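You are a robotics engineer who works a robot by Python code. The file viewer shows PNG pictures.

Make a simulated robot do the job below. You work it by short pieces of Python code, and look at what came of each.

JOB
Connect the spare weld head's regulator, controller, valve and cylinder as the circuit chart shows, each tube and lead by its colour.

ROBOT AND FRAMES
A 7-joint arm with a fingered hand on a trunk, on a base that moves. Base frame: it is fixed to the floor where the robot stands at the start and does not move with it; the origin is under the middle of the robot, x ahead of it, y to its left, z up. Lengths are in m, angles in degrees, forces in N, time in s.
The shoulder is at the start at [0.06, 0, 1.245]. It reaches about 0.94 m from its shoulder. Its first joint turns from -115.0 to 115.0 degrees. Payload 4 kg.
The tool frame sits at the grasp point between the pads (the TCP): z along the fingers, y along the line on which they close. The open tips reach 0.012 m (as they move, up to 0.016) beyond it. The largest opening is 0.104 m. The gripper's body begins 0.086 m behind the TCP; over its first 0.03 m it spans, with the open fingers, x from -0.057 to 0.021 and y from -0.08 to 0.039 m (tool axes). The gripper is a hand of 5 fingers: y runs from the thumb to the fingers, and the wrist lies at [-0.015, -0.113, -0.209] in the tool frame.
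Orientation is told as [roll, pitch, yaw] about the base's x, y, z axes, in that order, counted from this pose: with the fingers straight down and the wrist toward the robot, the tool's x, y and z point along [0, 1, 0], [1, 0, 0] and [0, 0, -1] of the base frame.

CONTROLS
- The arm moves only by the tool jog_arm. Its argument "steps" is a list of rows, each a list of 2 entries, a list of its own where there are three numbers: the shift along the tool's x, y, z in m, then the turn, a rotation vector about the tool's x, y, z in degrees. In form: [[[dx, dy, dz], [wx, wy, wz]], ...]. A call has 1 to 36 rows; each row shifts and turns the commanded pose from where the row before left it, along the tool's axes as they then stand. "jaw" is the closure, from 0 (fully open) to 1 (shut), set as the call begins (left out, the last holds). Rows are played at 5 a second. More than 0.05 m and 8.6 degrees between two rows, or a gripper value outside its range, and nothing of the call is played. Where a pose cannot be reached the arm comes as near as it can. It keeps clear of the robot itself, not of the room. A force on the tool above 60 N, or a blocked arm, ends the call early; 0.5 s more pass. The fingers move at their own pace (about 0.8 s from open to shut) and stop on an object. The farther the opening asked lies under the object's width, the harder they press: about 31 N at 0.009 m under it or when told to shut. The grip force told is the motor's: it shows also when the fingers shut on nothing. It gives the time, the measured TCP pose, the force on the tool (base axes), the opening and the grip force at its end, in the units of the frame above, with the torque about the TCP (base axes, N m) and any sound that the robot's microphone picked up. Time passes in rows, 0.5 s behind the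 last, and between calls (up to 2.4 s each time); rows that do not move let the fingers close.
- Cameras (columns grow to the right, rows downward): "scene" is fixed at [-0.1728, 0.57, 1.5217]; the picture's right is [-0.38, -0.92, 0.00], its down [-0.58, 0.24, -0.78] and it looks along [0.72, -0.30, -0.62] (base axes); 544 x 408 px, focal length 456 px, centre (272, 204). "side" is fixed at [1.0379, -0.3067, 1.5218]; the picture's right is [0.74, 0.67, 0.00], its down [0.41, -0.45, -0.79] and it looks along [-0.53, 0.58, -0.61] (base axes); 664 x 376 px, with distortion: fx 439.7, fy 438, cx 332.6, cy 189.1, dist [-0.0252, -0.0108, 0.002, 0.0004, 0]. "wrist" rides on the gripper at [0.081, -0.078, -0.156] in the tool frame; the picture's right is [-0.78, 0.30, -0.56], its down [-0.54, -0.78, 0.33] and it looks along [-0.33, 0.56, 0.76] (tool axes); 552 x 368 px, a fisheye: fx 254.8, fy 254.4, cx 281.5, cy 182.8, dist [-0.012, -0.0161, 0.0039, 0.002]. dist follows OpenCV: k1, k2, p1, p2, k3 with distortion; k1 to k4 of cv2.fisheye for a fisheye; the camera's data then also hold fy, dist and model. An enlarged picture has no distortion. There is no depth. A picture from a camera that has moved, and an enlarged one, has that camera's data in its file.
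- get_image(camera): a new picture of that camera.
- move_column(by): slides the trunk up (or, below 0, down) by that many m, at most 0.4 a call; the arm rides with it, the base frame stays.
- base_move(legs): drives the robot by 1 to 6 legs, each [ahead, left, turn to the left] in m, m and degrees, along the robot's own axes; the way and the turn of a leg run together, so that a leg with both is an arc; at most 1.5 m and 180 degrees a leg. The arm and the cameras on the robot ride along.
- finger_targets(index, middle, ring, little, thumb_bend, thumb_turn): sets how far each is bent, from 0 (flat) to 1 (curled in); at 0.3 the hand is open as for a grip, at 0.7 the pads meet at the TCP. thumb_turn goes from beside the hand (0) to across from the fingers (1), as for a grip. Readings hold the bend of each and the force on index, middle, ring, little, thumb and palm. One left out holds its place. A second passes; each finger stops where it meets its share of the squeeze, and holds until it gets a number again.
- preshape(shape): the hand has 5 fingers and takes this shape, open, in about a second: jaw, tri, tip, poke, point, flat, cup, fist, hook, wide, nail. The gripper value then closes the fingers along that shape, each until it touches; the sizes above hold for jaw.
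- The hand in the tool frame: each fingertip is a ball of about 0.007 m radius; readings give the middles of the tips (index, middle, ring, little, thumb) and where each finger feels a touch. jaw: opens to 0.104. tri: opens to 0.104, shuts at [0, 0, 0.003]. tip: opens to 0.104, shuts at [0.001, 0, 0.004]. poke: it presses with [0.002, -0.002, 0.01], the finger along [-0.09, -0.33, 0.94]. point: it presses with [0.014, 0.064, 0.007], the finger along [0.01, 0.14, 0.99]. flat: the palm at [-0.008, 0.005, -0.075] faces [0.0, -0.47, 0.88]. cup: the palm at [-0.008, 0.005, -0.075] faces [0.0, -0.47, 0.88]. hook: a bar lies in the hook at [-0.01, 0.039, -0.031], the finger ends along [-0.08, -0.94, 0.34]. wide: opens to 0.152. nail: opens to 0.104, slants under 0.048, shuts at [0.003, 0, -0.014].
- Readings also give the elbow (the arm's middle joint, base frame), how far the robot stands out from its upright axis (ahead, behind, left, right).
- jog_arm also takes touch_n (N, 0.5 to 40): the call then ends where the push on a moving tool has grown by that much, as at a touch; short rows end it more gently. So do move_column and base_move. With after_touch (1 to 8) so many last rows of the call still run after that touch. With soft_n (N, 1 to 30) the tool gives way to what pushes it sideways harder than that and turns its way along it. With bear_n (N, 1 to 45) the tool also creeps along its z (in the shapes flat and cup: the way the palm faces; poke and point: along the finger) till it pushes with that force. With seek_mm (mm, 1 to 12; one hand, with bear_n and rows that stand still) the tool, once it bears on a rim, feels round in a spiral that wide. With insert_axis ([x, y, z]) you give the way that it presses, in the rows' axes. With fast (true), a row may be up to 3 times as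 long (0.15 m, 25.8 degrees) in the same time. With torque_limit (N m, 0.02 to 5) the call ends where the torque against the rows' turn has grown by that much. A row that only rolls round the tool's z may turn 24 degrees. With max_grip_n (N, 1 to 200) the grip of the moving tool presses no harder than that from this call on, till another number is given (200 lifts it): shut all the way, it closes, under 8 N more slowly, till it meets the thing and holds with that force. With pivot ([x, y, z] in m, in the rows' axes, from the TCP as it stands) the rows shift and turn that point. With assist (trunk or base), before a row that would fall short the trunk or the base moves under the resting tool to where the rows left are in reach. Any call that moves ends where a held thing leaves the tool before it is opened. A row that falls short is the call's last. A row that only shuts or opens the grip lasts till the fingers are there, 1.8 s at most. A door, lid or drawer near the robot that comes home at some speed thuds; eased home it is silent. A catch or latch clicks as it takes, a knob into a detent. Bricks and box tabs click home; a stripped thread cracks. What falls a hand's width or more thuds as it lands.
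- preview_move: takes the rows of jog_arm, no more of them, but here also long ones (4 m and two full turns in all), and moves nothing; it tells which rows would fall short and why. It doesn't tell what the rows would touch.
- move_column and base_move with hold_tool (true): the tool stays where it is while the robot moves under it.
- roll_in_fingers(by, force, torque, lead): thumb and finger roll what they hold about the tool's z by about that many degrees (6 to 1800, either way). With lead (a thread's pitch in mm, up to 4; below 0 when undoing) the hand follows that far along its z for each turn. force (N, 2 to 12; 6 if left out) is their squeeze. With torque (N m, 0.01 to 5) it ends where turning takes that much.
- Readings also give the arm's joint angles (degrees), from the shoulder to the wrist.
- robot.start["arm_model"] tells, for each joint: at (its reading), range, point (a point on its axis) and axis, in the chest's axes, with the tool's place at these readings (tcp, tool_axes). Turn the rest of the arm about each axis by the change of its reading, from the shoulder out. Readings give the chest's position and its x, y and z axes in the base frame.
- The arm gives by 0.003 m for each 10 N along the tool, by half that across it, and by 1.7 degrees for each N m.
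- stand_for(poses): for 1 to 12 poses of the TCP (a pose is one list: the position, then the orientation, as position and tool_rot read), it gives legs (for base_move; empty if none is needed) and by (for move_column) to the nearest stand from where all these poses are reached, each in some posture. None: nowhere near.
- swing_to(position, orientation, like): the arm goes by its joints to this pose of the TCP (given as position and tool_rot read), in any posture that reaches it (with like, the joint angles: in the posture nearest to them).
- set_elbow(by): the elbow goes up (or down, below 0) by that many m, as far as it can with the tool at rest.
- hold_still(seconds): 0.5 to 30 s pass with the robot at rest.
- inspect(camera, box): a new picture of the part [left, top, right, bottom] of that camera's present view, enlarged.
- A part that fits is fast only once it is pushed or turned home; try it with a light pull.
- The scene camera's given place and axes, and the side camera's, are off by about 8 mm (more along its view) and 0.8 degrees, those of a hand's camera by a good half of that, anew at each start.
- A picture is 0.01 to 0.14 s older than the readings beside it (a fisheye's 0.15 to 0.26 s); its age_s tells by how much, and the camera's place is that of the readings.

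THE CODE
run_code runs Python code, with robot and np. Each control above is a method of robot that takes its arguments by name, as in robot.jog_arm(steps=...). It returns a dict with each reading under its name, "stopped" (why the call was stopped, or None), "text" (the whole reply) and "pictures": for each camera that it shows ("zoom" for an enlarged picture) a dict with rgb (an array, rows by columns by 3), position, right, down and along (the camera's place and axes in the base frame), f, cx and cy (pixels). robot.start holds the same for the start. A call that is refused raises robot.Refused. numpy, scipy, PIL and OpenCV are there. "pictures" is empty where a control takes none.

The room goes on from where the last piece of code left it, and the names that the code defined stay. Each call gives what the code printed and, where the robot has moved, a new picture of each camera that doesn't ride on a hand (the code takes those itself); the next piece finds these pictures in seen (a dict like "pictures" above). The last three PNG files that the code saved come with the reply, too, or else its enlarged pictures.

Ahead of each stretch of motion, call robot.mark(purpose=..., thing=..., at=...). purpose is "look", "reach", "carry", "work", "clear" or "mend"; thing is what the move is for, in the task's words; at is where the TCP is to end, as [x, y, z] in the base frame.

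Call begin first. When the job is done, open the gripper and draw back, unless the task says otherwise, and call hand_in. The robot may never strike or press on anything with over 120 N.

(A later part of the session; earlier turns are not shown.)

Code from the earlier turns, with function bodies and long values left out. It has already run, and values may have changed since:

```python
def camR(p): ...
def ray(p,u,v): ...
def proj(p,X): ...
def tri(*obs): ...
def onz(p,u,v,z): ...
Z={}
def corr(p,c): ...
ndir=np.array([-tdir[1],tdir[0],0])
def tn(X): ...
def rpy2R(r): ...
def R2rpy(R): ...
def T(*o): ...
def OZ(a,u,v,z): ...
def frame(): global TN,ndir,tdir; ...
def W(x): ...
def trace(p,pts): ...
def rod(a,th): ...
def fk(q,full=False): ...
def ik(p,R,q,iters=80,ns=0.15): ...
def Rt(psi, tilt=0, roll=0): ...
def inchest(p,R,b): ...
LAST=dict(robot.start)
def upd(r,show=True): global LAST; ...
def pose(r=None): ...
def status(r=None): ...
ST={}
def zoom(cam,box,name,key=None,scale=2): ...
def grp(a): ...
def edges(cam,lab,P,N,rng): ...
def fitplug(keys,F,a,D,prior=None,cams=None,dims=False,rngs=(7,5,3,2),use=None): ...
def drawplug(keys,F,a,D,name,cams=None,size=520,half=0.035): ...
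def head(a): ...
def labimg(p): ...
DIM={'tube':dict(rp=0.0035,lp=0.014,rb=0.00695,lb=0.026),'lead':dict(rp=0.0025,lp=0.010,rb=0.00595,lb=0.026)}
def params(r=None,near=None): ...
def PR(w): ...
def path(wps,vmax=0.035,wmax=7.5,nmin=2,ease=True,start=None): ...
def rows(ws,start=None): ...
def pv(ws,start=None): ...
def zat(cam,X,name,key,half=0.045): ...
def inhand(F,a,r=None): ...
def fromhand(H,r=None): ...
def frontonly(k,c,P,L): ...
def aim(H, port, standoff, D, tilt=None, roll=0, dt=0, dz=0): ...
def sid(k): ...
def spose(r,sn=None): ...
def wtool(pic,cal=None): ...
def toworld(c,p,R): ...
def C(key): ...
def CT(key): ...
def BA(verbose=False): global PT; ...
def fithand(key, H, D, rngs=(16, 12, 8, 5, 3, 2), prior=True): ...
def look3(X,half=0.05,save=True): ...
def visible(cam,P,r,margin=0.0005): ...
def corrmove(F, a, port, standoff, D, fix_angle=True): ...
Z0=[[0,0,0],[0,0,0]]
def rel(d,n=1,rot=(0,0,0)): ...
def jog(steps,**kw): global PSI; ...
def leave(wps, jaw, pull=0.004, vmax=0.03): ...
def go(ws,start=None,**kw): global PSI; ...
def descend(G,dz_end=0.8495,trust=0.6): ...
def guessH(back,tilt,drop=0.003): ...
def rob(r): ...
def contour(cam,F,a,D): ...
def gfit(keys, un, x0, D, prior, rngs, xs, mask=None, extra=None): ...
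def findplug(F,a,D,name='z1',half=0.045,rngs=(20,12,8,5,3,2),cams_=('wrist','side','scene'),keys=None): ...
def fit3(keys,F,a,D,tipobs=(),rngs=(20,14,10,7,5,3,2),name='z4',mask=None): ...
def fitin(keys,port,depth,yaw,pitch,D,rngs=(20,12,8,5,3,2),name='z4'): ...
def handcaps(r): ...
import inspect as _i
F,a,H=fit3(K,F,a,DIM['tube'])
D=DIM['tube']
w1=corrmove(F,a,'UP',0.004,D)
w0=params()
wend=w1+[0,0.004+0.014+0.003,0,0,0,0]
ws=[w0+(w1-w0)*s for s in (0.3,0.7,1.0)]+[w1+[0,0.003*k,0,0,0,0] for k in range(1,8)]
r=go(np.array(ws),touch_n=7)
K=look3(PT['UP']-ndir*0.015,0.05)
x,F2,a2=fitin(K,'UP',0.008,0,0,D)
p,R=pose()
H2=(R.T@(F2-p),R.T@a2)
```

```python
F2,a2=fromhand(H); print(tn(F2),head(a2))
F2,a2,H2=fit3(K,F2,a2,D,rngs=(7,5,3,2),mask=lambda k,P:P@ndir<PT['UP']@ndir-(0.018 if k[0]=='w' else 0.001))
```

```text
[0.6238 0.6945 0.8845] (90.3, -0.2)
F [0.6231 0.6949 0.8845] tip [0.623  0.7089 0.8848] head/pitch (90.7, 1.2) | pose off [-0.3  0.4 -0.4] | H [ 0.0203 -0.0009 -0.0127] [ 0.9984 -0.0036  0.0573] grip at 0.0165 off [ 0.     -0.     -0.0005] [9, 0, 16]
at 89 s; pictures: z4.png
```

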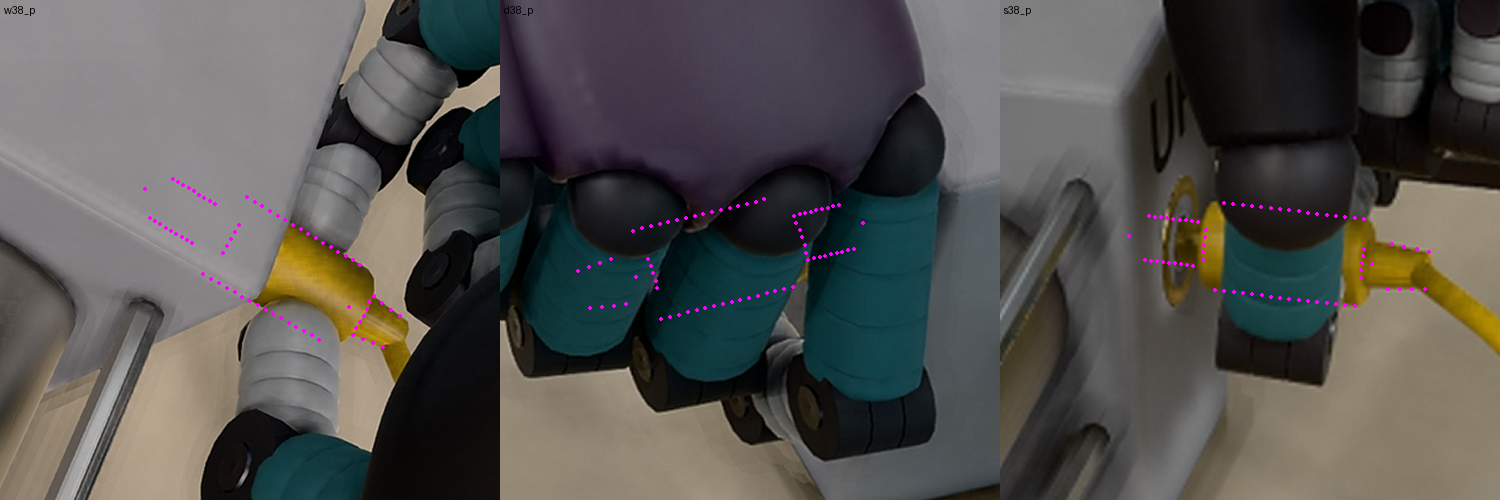

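```python
robot.mark(purpose='work',thing='press yellow plug home in CYLINDER UP',at=W([0.6237,0.681,0.8715]).round(3).tolist())
r=jog(rel([-0.0015,0.014,0.0015],8),touch_n=14)
print(r['text'])
K=look3(PT['UP']-ndir*0.015,0.05)
```

```text
t=91.0 stopped None | tcp(t,n,z) [0.6254 0.6864 0.8725] xhead 90.4 zaxis [-0.001  0.077 -0.997] | F(tn) [ 0.6 -9.8  1. ] gap 0.0079 grip 12.4 ff [10.3, 0.0, 0.0, 0.1, 9.1, 0.1] | q [-1.9, 85.8, -5.3, 20.6, -30.9, 55.4, 77.3] chest z 1.1541 {'heard': 'snap'}
    tips [0.0046, 0.01, -0.0136] [0.0035, -0.0126, -0.0145] ['touch: [[0.0042, 0.0043, -0.0122], -, -, -, [0.0044, -0.0083, -0.0136]]', 'heard: snap']
time: 91.0
position: [0.9043, 0.2111, 0.8725]
tool_rot: [4.4, 0.0, -34.1]
wrist_force: [-5.1, -8.4, 1.0]
wrist_torque: [0.14, -0.08, -0.01]
finger_gap: 0.0079
finger_force: 12.4
shape: nail
bend: [0.75, 1.0, 1.0, 1.0, 0.5, 1.0]
finger forces: [10.3, 0.0, 0.0, 0.1, 9.1, 0.1]
fingertips: [[0.0046, 0.01, -0.0136], [-0.0084, -0.0025, -0.0593], [-0.0252, -0.0034, -0.0646], [-0.0369, -0.0052, -0.0702], [0.0035, -0.0126, -0.0145]]
touch: [[0.0042, 0.0043, -0.0122], -, -, -, [0.0044, -0.0083, -0.0136]]
joint angles: [-1.9, 85.8, -5.3, 20.6, -30.9, 55.4, 77.3]
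elbow: [0.4864, 0.1085, 1.1814]
joints allow a turn about the tool's z of: [0.0, -90.0]
trunk travel left (down, up): [-0.734, 0.256]
robot x, y, heading: [0.1248, -0.0764, 25.2]
stands out: [0.867, 0.276, 0.276, 0.276]
chest position: [0.1253, -0.0803, 1.1541]
chest axes: [[0.9032, 0.4292, -0.0014], [-0.4292, 0.9032, 0.0], [0.0013, 0.0006, 1.0]]
heard: snap
at 91 s; pictures: scene, side, z1.png, z2.png, z3.png
```

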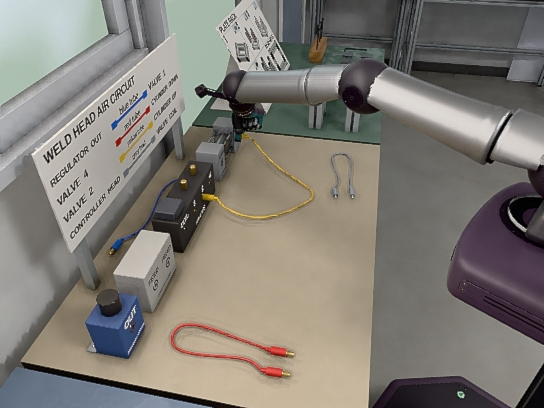

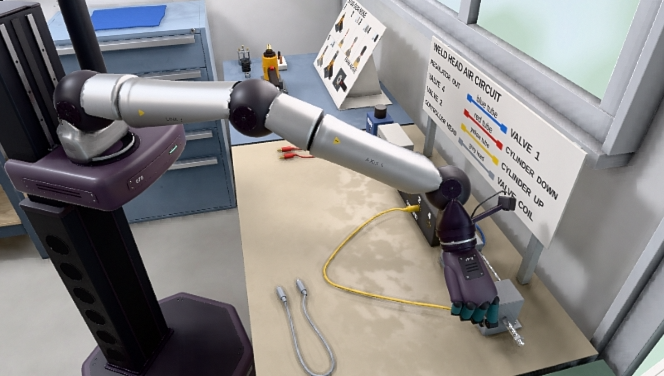

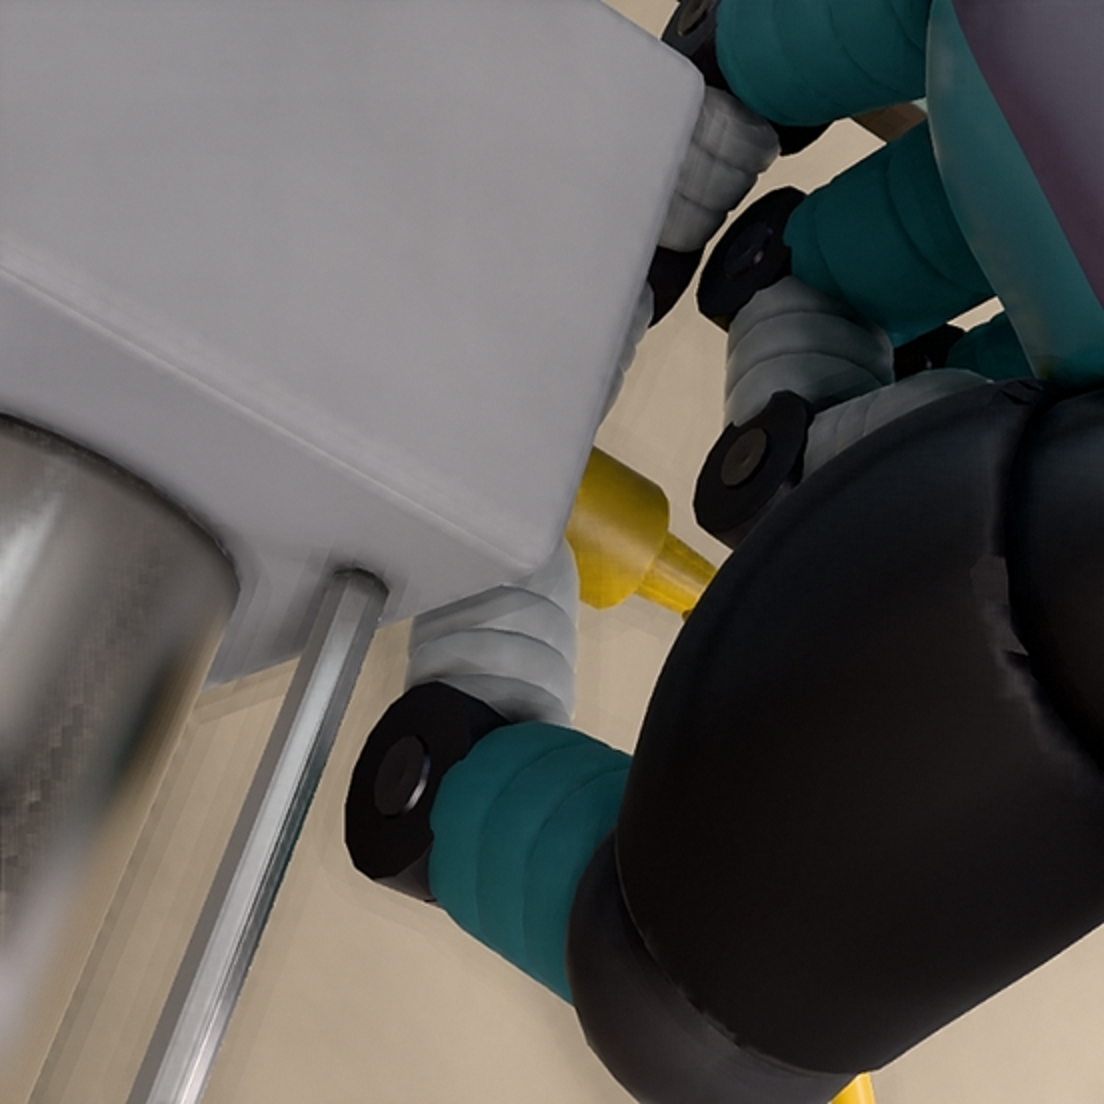

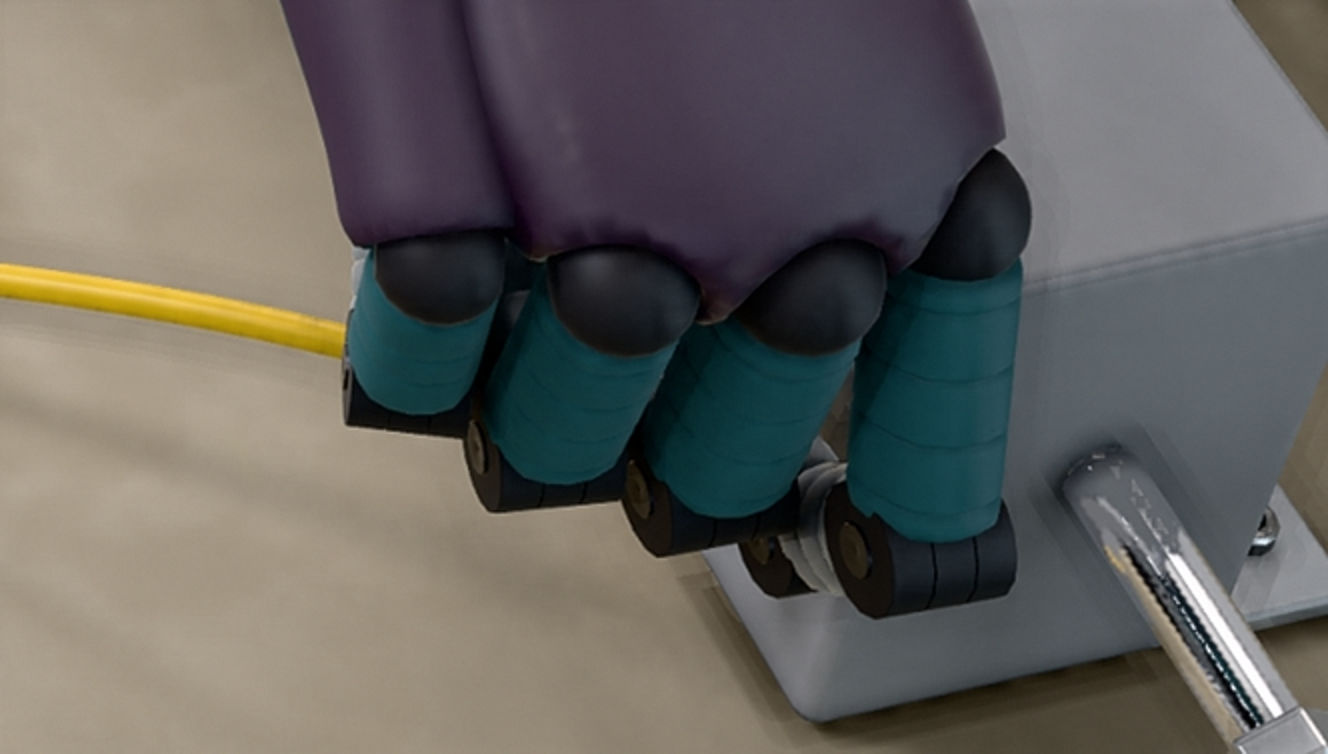

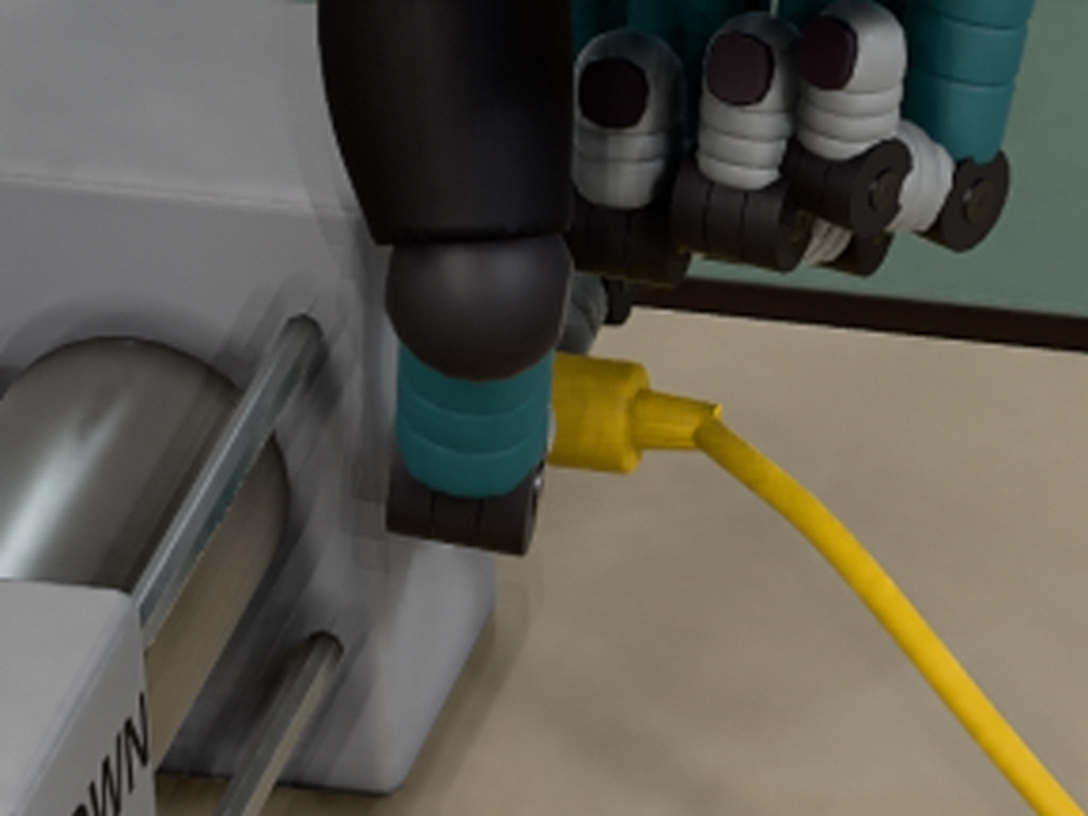

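```python
robot.mark(purpose='work',thing='light pull on yellow plug in CYLINDER UP',at=W([0.625,0.684,0.872]).round(3).tolist())
r=jog(rel([0.0005,-0.0075,-0.0008],4)+[Z0]*2)
print([l for l in r['text'].split('\n') if 'force' in l])
K=look3(PT['UP']-ndir*0.015,0.05)
x,F2,a2=fitin(K,'UP',0.014,0,0,D,rngs=(7,5,3,2))
```

```text
t=92.3 stopped None | tcp(t,n,z) [0.6218 0.684  0.8725] xhead 90.5 zaxis [-0.001  0.08  -0.997] | F(tn) [2.7 2.  0.9] gap 0.008 grip 12.2 ff [12.3, 0.0, 0.1, 0.0, 8.1, 0.0] | q [-2.1, 83.7, -5.6, 24.7, -31.1, 53.3, 78.3] chest z 1.1541 {}
    tips [0.0046, 0.01, -0.0136] [0.0066, -0.0132, -0.016] ['mean force: [4.0, -0.49, 1.0]', 'touch: [[0.005, 0.0062, -0.0117], -, -, -, [0.0045, -0.0081, -0.0138]]']
['wrist_force: [3.4, 0.1, 0.9]', 'mean force: [4.0, -0.49, 1.0]', 'finger_force: 12.2', 'finger forces: [12.3, 0.0, 0.1, 0.0, 8.1, 0.0]']
depth 13.0 mm yaw -2.5 pitch 0.4 tail [0.6207 0.6633 0.8848] pose off [-0.1  0.1 -0.1] [2, 0, 22]
at 92 s; pictures: scene, side, z2.png, z3.png, z4.png
```

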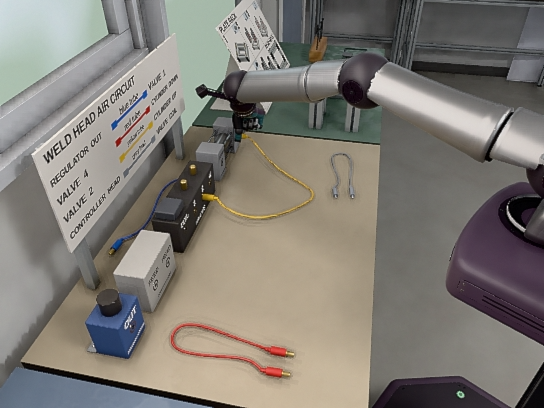

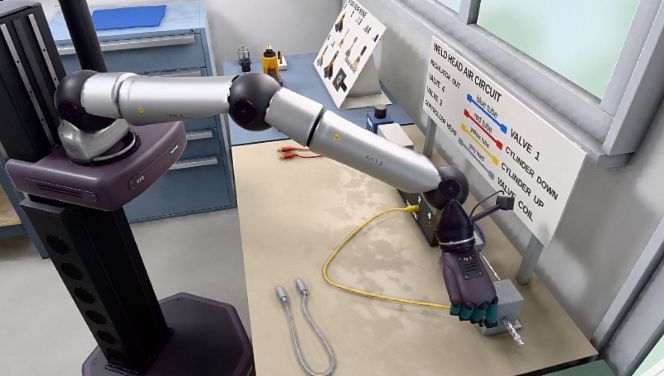

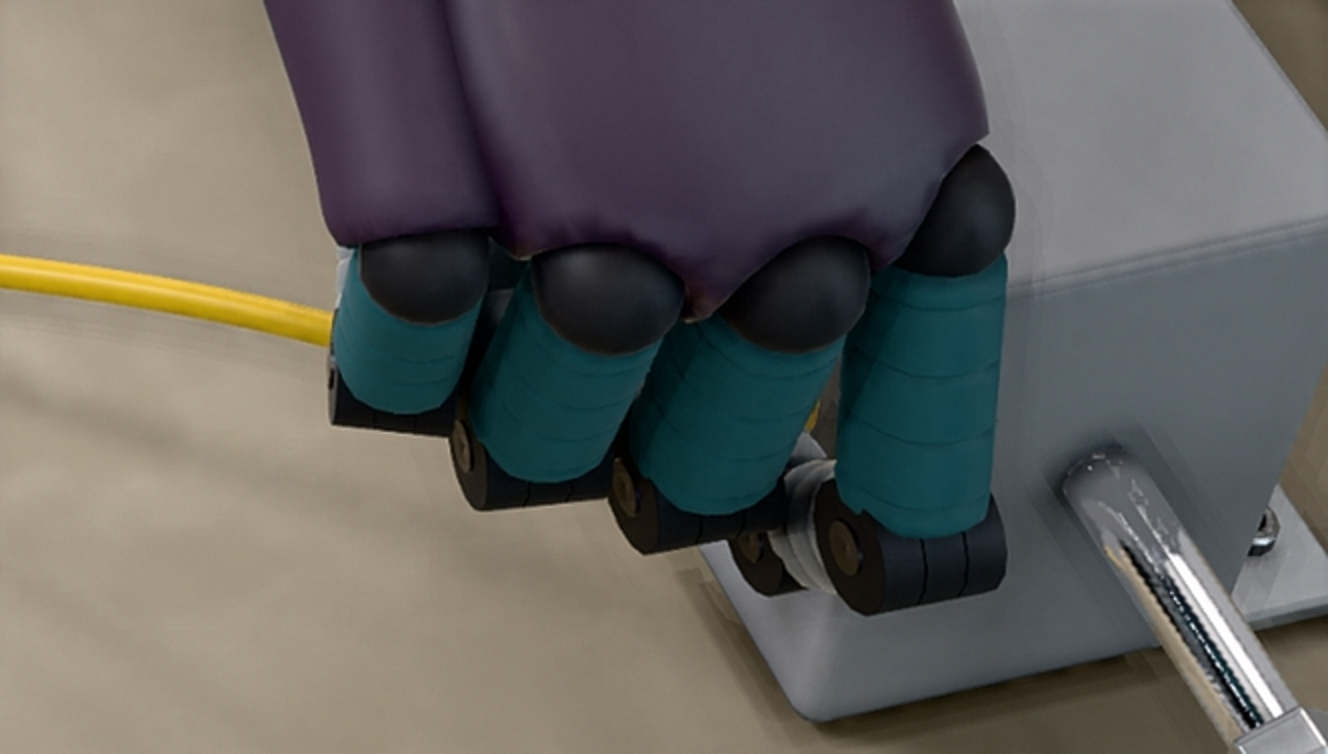

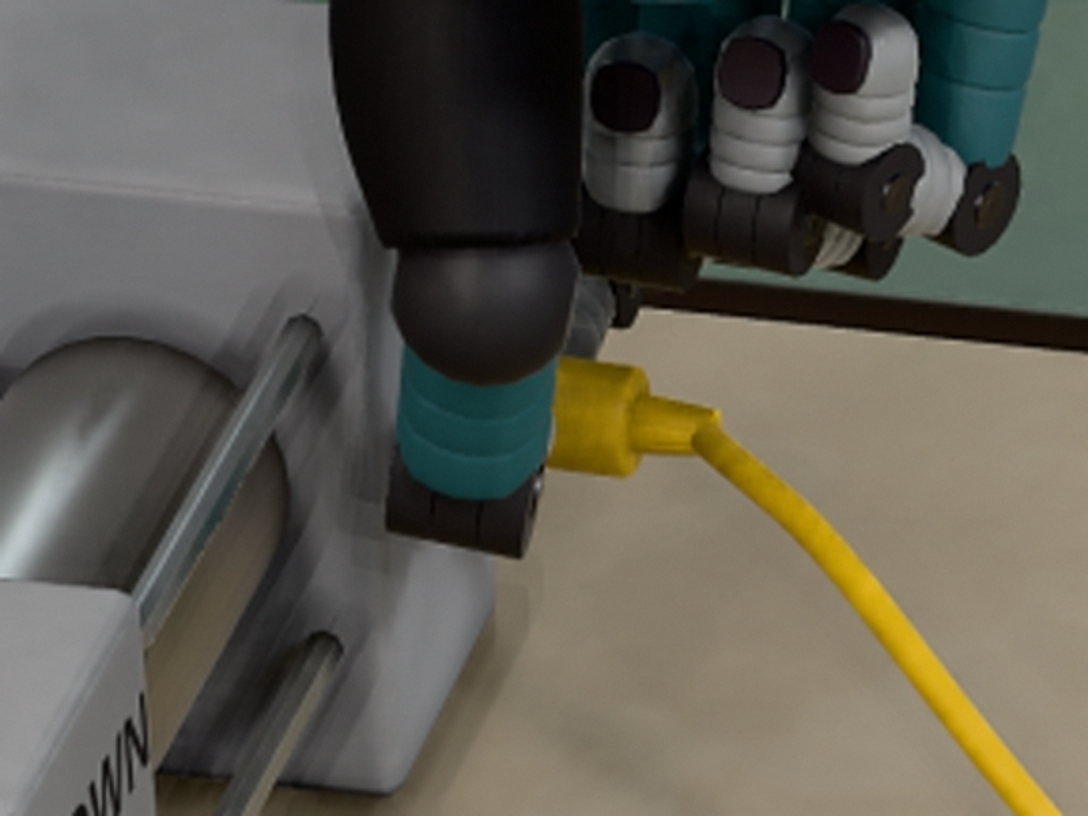

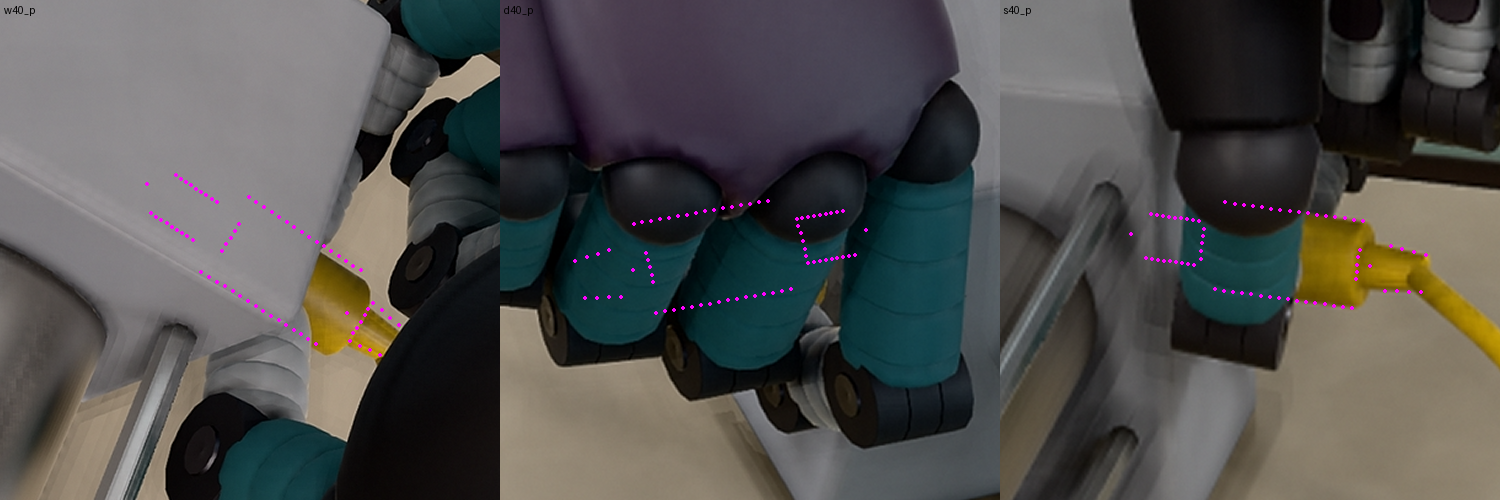

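```python
r=jog(rel([0.002,-0.004,-0.0005],2)+[Z0]*2)
print([l for l in r['text'].split('\n') if 'force' in l], tn(r['mean force']))
K=look3(PT['UP']-ndir*0.015,0.05)
x,F2,a2=fitin(K,'UP',0.014,0,0,D,rngs=(7,5,3,2),name=None)
```

```text
t=93.3 stopped None | tcp(t,n,z) [0.6234 0.6823 0.8724] xhead 90.7 zaxis [ 0.001  0.078 -0.997] | F(tn) [2.6 6.9 0.8] gap 0.0079 grip 11.8 ff [11.9, 0.0, 0.1, 0.0, 9.3, 0.1] | q [-2.1, 82.8, -5.8, 26.5, -31.2, 52.2, 78.7] chest z 1.1542 {}
    tips [0.0038, 0.0098, -0.014] [0.006, -0.0131, -0.0151] ['mean force: [6.38, 5.12, 1.2]', 'touch: [[0.0016, 0.0044, -0.0109], -, -, -, [0.0064, -0.0081, -0.0133]]']
['wrist_force: [6.1, 4.2, 0.8]', 'mean force: [6.38, 5.12, 1.2]', 'finger_force: 11.8', 'finger forces: [11.9, 0.0, 0.1, 0.0, 9.3, 0.1]'] [2.3545 7.8342 1.2   ]
depth 13.0 mm yaw -2.3 pitch 1.8 tail [0.6209 0.6634 0.8838] pose off [-0.2  0.2 -0.3] [5, 0, 19]
at 93 s; pictures: scene, side, z1.png, z2.png, z3.png
```

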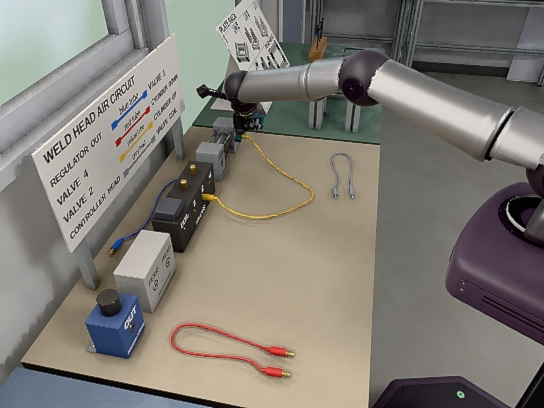

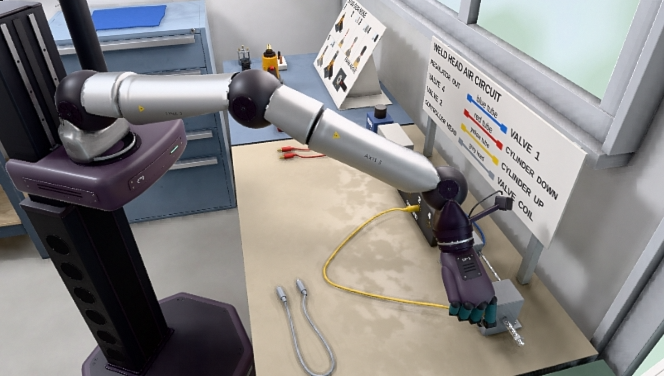

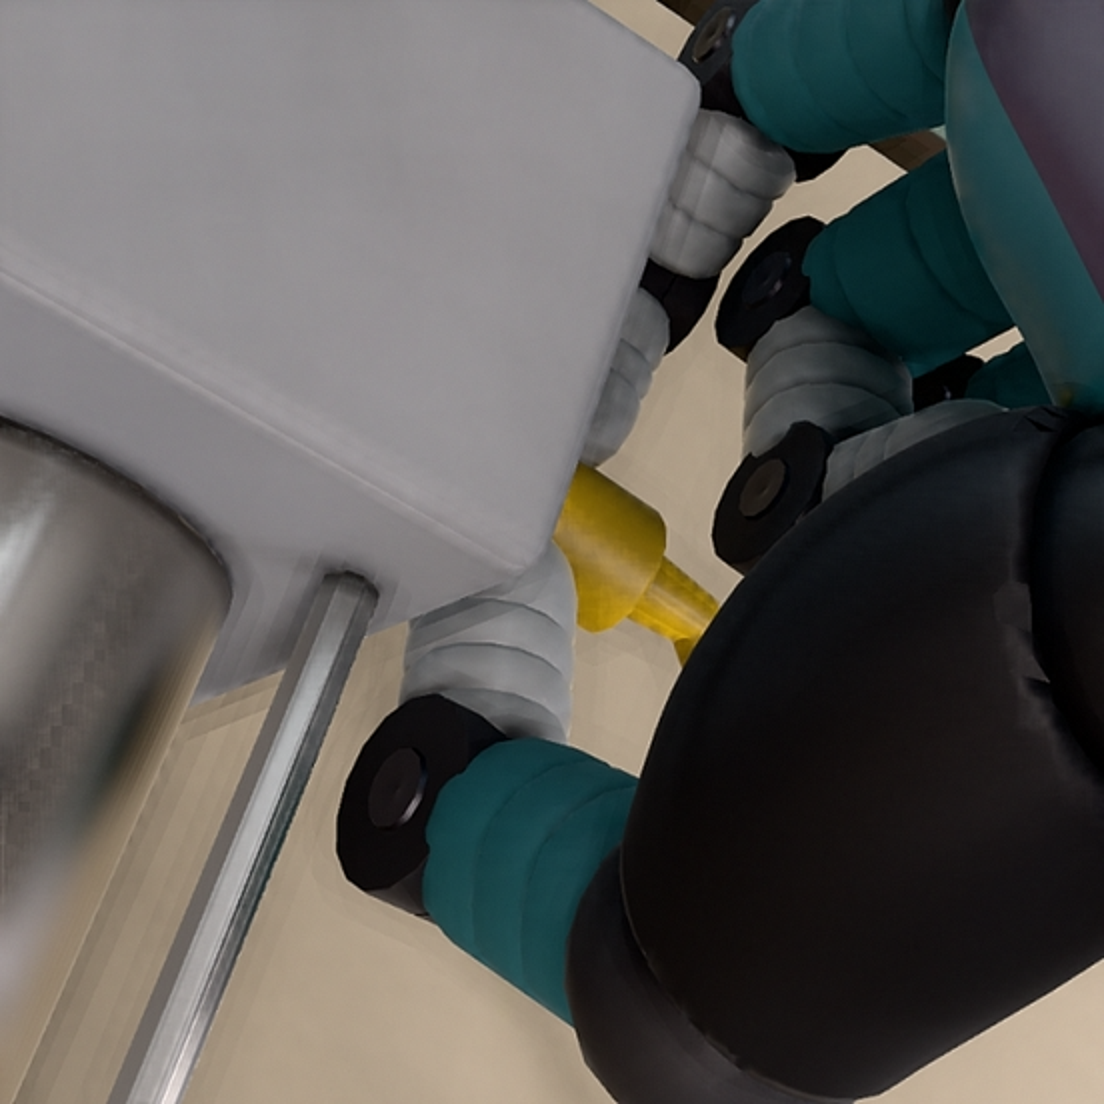

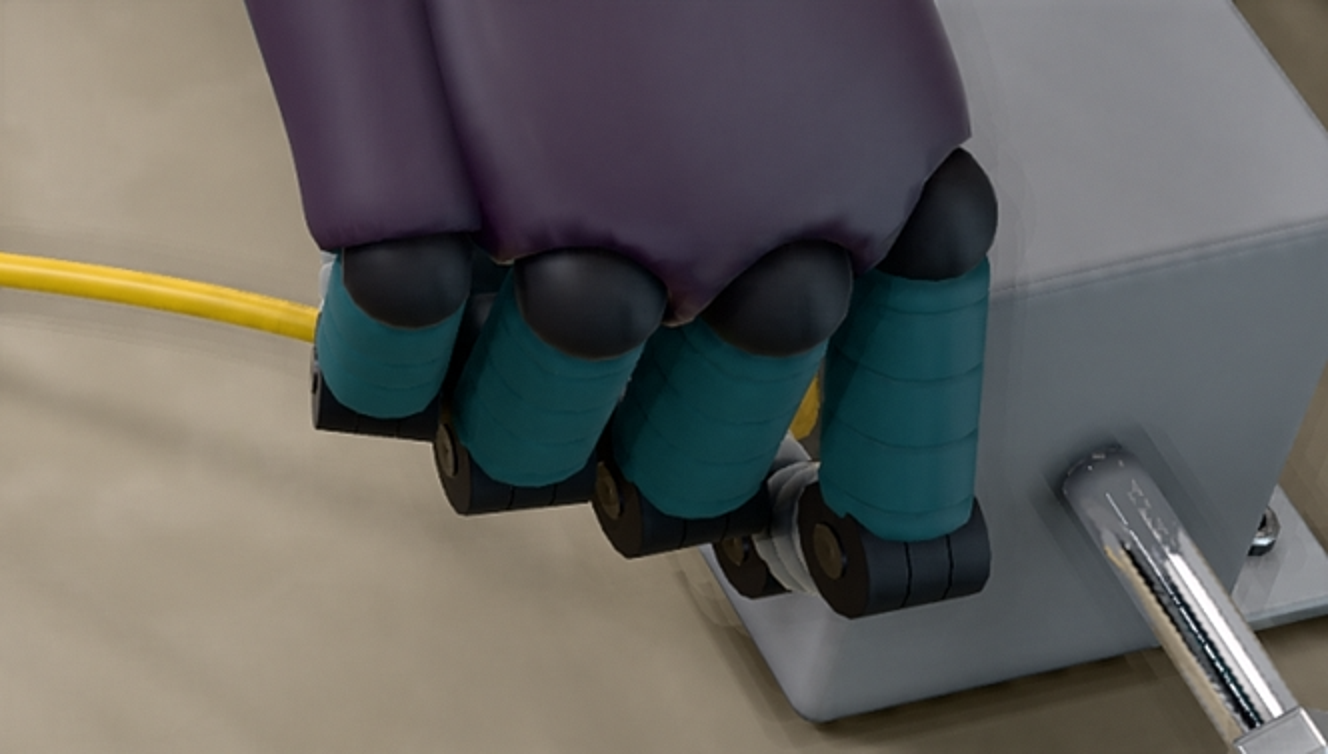

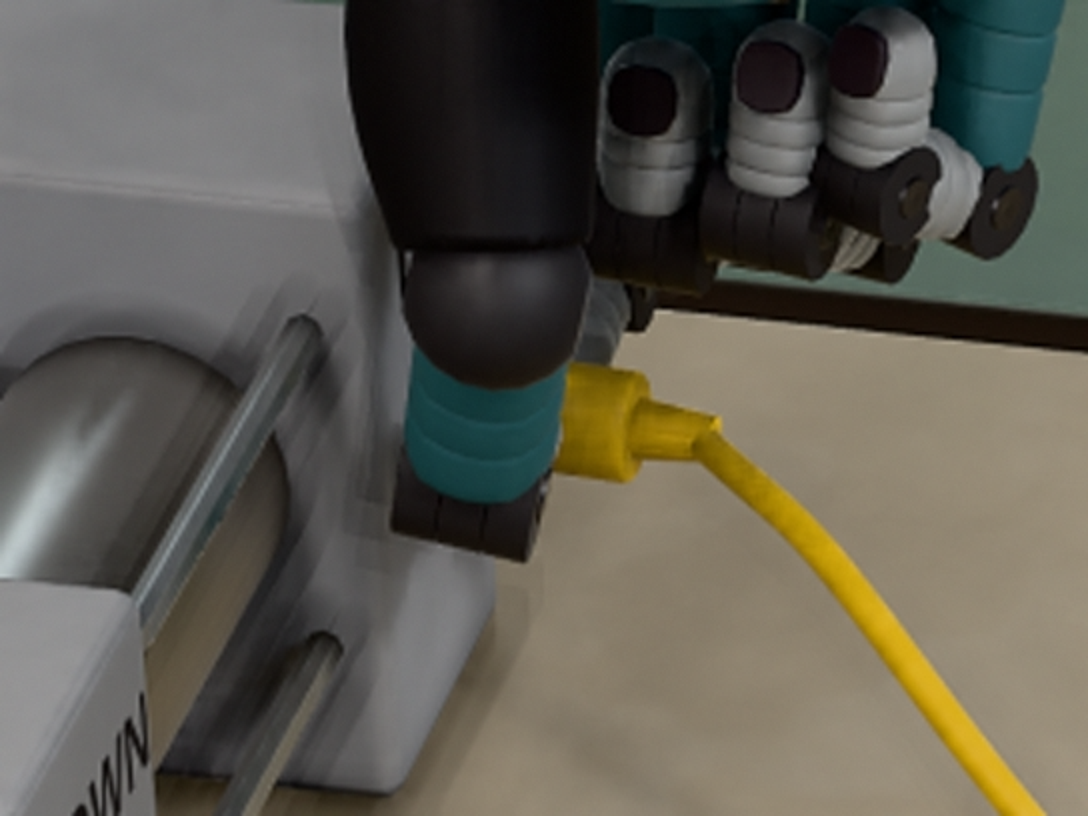

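```python
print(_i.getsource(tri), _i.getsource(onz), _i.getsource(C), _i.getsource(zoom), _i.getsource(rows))
D=DIM['tube']
FrA,arA=findplug(W([-0.009,0.4426,0.847]),W([0,-1,0]),D,name='z1',cams_=('side','scene'))
FrB,arB=findplug(W([-0.0476,0.442,0.847]),W([0,-1,0]),D,name='z2',cams_=('side','scene'))
zat('wrist',pose()[0]+[0,0,0.03],'z3','wj',0.08)
```

```text
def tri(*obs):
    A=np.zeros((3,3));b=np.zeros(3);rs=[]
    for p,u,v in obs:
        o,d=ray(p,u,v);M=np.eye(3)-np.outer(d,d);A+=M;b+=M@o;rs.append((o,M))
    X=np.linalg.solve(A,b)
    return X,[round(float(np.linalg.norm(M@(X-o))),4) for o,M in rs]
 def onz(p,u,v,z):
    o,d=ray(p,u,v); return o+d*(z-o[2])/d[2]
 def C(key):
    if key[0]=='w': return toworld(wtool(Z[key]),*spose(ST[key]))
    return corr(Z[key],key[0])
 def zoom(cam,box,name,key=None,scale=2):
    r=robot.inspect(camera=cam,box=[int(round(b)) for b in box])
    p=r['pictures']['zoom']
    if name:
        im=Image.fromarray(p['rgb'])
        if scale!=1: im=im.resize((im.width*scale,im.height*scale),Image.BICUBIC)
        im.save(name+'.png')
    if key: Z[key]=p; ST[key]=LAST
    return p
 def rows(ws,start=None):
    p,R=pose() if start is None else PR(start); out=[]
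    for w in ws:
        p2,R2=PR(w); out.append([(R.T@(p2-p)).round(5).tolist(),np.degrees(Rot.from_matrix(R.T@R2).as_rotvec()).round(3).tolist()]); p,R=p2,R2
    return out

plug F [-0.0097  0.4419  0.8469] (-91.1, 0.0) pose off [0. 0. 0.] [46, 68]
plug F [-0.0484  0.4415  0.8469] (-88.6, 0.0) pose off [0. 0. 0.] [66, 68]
at 93 s; pictures: z1.png, z2.png, z3.png
```

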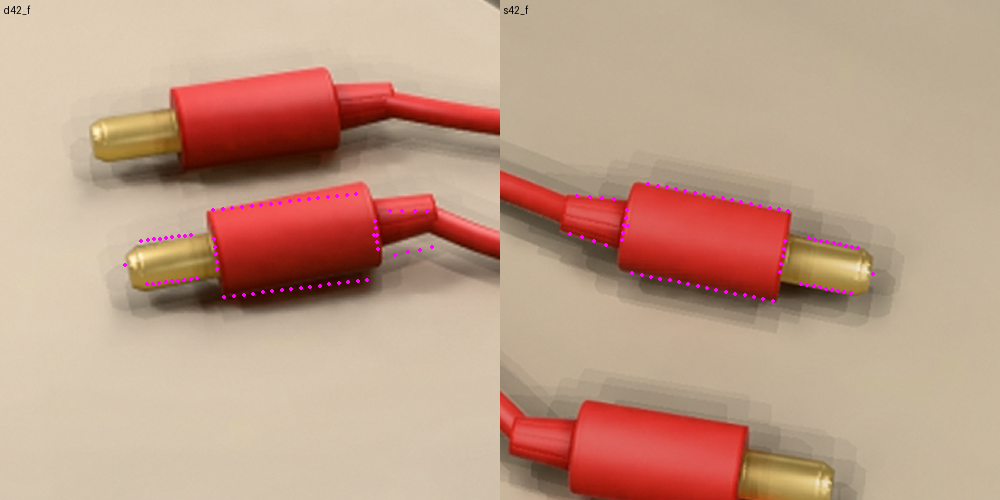

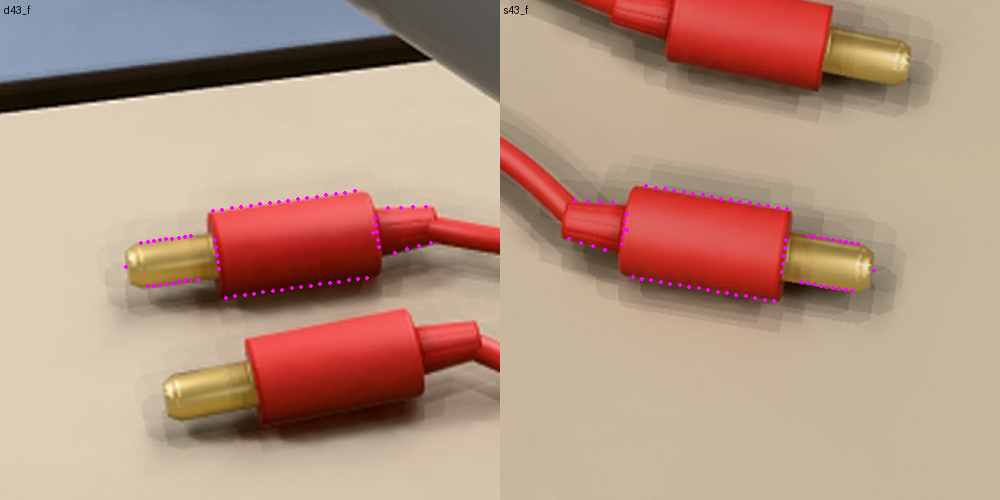

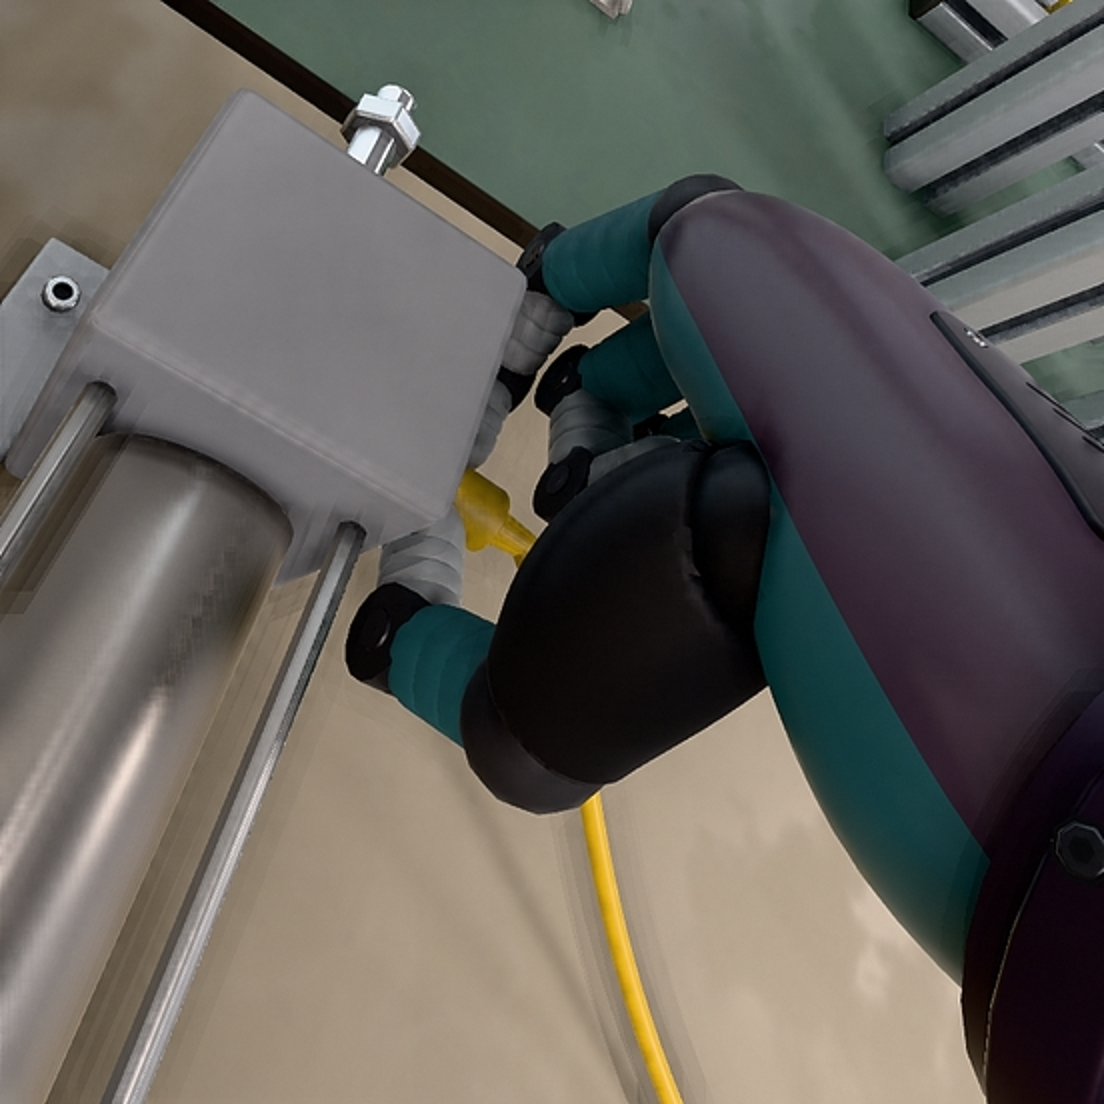

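```python
def toolpt(key,u,v,x):
    c=C(key); o,d=ray(c,u/2,v/2); p,R=spose(ST[key]); o=R.T@(o-p); d=R.T@d
    return o+d*(x-o[0])/d[0]
for nm,u,v,xs in (('thumb IP',492,835,(0.010,0.012,0.014)),('index DIP',652,255,(0.012,0.014,0.016)),('index PIP',775,72,(0.015,0.018,0.02)),('thumb ball',580,635,(0.003,)),('index ball',645,430,(0.0046,))):
    print(nm,[toolpt('w38_p',u,v,x).round(4) for x in xs])
print(ST['w38_p']['fingertips'])
print([ (k,ST[k]['finger_gap'],ST[k]['shape'],params(ST[k]).round(3)) for k in Z if k[0]=='w' and ST[k].get('shape')=='nail'])
```

```text
thumb IP [array([ 0.01  , -0.0357, -0.0236]), array([ 0.012 , -0.0368, -0.0273]), array([ 0.014 , -0.0379, -0.0311])]
index DIP [array([ 0.012 ,  0.026 , -0.0202]), array([ 0.014 ,  0.0232, -0.0241]), array([ 0.016 ,  0.0204, -0.028 ])]
index PIP [array([ 0.015 ,  0.0403, -0.0384]), array([ 0.018 ,  0.0353, -0.0437]), array([ 0.02  ,  0.0319, -0.0472])]
thumb ball [array([ 0.003 , -0.0122, -0.0147])]
index ball [array([ 0.0046,  0.0096, -0.0171])]
[[0.0046, 0.01, -0.0136], [-0.0084, -0.0025, -0.0593], [-0.0252, -0.0034, -0.0646], [-0.0369, -0.0052, -0.0702], [0.0031, -0.0128, -0.0148]]
[('w35_f', 0.0988, 'nail', array([ 0.621,  0.67 ,  0.882, 88.825, 11.2  , -0.1  ])), ('w36_p', 0.0087, 'nail', array([ 0.624,  0.65 ,  0.872, 89.625,  6.2  ,  0.2  ])), ('w37_p', 0.0087, 'nail', array([ 0.624,  0.65 ,  0.872, 89.625,  6.2  ,  0.2  ])), ('w38_p', 0.0084, 'nail', array([ 0.625,  0.675,  0.871, 90.525,  4.5  ,  0.1  ])), ('w39_p', 0.0079, 'nail', array([ 0.625,  0.686,  0.872, 90.425,  4.4  ,  0.   ])), ('w40_p', 0.008, 'nail', array([ 0.622,  0.684,  0.872, 90.525,  4.6  ,  0.   ])), ('w41_p', 0.0079, 'nail', array([ 0.623,  0.682,  0.872, 90.725,  4.5  , -0.1  ])), ('wj', 0.0079, 'nail', array([ 0.623,  0.682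,  0.872, 90.725,  4.5  , -0.1  ]))]
at 93 s; pictures: none, as the robot has not moved
```

```python
def grasp_params(F,a,back=0.018,tilt=5.5,z=0.833,side=0.0,psi=None):
    psi=(head(a)[0]%360) if psi is None else psi
    Rl=Rt(psi,tilt,0); G=tn(F-a*back); p=G-Rl@np.array([0.0025,side,-0.012])
    return np.array([p[0],p[1],z,psi,tilt,0])
arA=W([np.cos(np.radians(273)),np.sin(np.radians(273)),0])
wg=grasp_params(FrA,arA,side=0.0005); print(wg)
hover=wg.copy(); hover[2]=0.872
ws,w0=leave([[0.55,0.61,0.935,110,5.5,0],[0.25,0.52,0.94,200,5.5,0],[0.02,0.465,0.905,268,5.5,0],hover],0.78,pull=0.004,vmax=0.035)
print(ws.round(3)); r=pv(ws,w0)
```

```text
[ -0.0102   0.4613   0.833  273.       5.5      0.    ]
[[  0.623   0.682   0.872  90.725   4.5    -0.1  ]
 [  0.624   0.682   0.883  89.505   4.5    -0.1  ]
 [  0.624   0.675   0.906  88.728   4.5    -0.1  ]
 [  0.605   0.653   0.922  94.128   4.89   -0.061]
 [  0.58    0.631   0.93  101.276   5.282  -0.022]
 [  0.555   0.613   0.935 108.639   5.493  -0.001]
 [  0.529   0.6     0.936 116.006   5.5     0.   ]
 [  0.505   0.59    0.937 123.372   5.5     0.   ]
 [  0.48    0.581   0.937 130.739   5.5     0.   ]
 [  0.456   0.573   0.938 138.106   5.5     0.   ]
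 [  0.431   0.566   0.938 145.473   5.5     0.   ]
 [  0.407   0.559   0.939 152.839   5.5     0.   ]
 [  0.382   0.553   0.939 160.206   5.5     0.   ]
 [  0.358   0.547   0.939 167.573   5.5     0.   ]
 [  0.334   0.541   0.94  174.939   5.5     0.   ]
 [  0.309   0.535   0.94  182.306   5.5     0.   ]
 [  0.285   0.529   0.94  189.673   5.5     0.   ]
 [  0.26    0.523   0.94  197.039   5.5     0.   ]
 [  0.235   0.516   0.94  204.406   5.5     0.   ]
 [  0.211   0.51    0.939 211.773   5.5     0.   ]
 [  0.187   0.504   0.937 219.14    5.5     0.   ]
 [  0.164   0.498   0.935 226.506   5.5     0.   ]
 [  0.14    0.492   0.932 233.873   5.5     0.   ]
 [  0.116   0.486   0.929 241.24    5.5     0.   ]
 [  0.092   0.48    0.925 248.606   5.5     0.   ]
 [  0.067   0.474   0.92  255.973   5.5     0.   ]
 [  0.04    0.469   0.913 263.34    5.5     0.   ]
 [  0.01    0.464   0.899 269.813   5.5     0.   ]
 [ -0.006   0.462   0.881 272.609   5.5     0.   ]
 [ -0.01    0.461   0.872 273.      5.5     0.   ]]
30 rows: every row is in reach
fingertips at the last pose, as now bent (base frame): [[0.246, 0.392, 0.886], [0.265, 0.4, 0.93], [0.275, 0.413, 0.934], [0.283, 0.423, 0.938], [0.264, 0.377, 0.888]]
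at 93 s; pictures: scene, side
```

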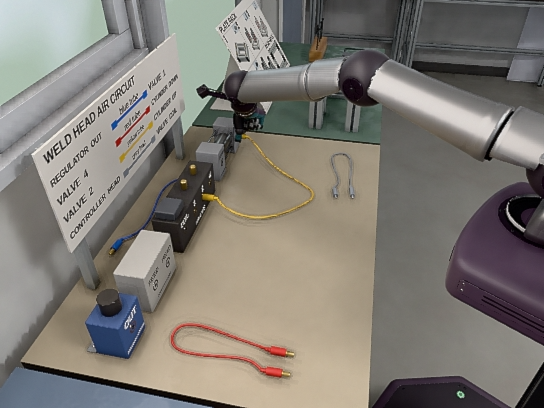

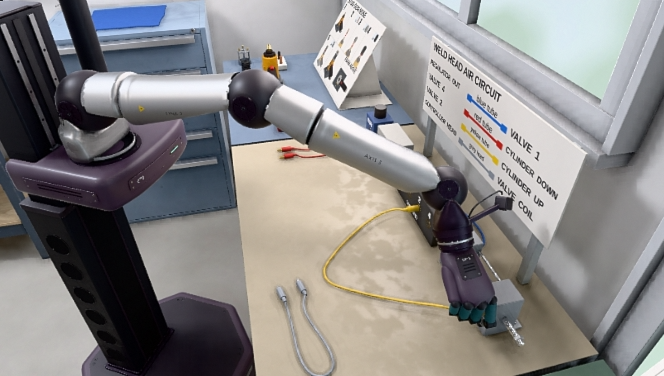

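```python
def release(thing,pull=0.004,jaw=0.78,off=(0,-0.012,0.036,0,0,0)):
    w=params(); w0=w-[0,pull,0,0,0,0]; we=w+np.array(off)
    robot.mark(purpose='clear',thing=thing,at=W(we[:3]).round(3).tolist())
    ws=np.array([w+[0,-0.001,0,0,0,0],w+[0,-0.002,0.002,0,0,0],w+[0,-0.004,0.014,0,0,0],w+np.array(off)*[1,0.65,0.78,1,1,1],we])
    return go(ws,start=w0,jaw=jaw)
release('yellow plug in CYLINDER UP')
robot.mark(purpose='reach',thing='red tube, first plug',at=W(wg[:3]).round(3).tolist())
ws=path([[0.55,0.61,0.935,110,5.5,0],[0.25,0.52,0.94,200,5.5,0],[0.02,0.465,0.905,268,5.5,0],hover])
go(ws)
FrA,arA=findplug(FrA,arA,D,name='z1')
zat('scene',PT['UP']-ndir*0.015,'z2',None,0.05)
```

```text
t=95.5 stopped None | tcp(t,n,z) [0.6237 0.6724 0.9072] xhead 90.6 zaxis [ 0.001  0.077 -0.997] | F(tn) [ 0.4 -0.7 -0.1] gap 0.0232 grip 0.2 ff [0.0, 0.0, 0.1, 0.0, 0.1, 0.0] | q [-2.0, 76.9, -6.2, 32.8, -31.0, 51.7, 78.1] chest z 1.1535 {}
    err mm/deg [ 0.3  2.1 -1.2 -0.1 -0.1  0. ] tips [0.003, 0.0189, -0.0133] [0.0021, -0.0191, -0.0154] 
t=101.6 stopped None | tcp(t,n,z) [-0.0102  0.4615  0.8725] xhead -87.0 zaxis [ 0.007 -0.094 -0.996] | F(tn) [0.7 0.5 0.5] gap 0.0232 grip 0.0 ff [0.1, 0.0, 0.0, 0.0, 0.0, 0.0] | q [8.1, 87.2, 75.4, 98.5, -58.4, 49.4, -46.4] chest z 1.1528 {}
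    err mm/deg [ 0.1  0.3  0.5  0.  -0.1  0.1] tips [0.003, 0.0189, -0.0133] [0.002, -0.0203, -0.0146] 
plug F [-0.0099  0.442   0.8469] (-87.3, 0.0) pose off [0.7 0.4 1.8] [56, 57, 35]
at 102 s; pictures: scene, side, z1.png, z2.png
```

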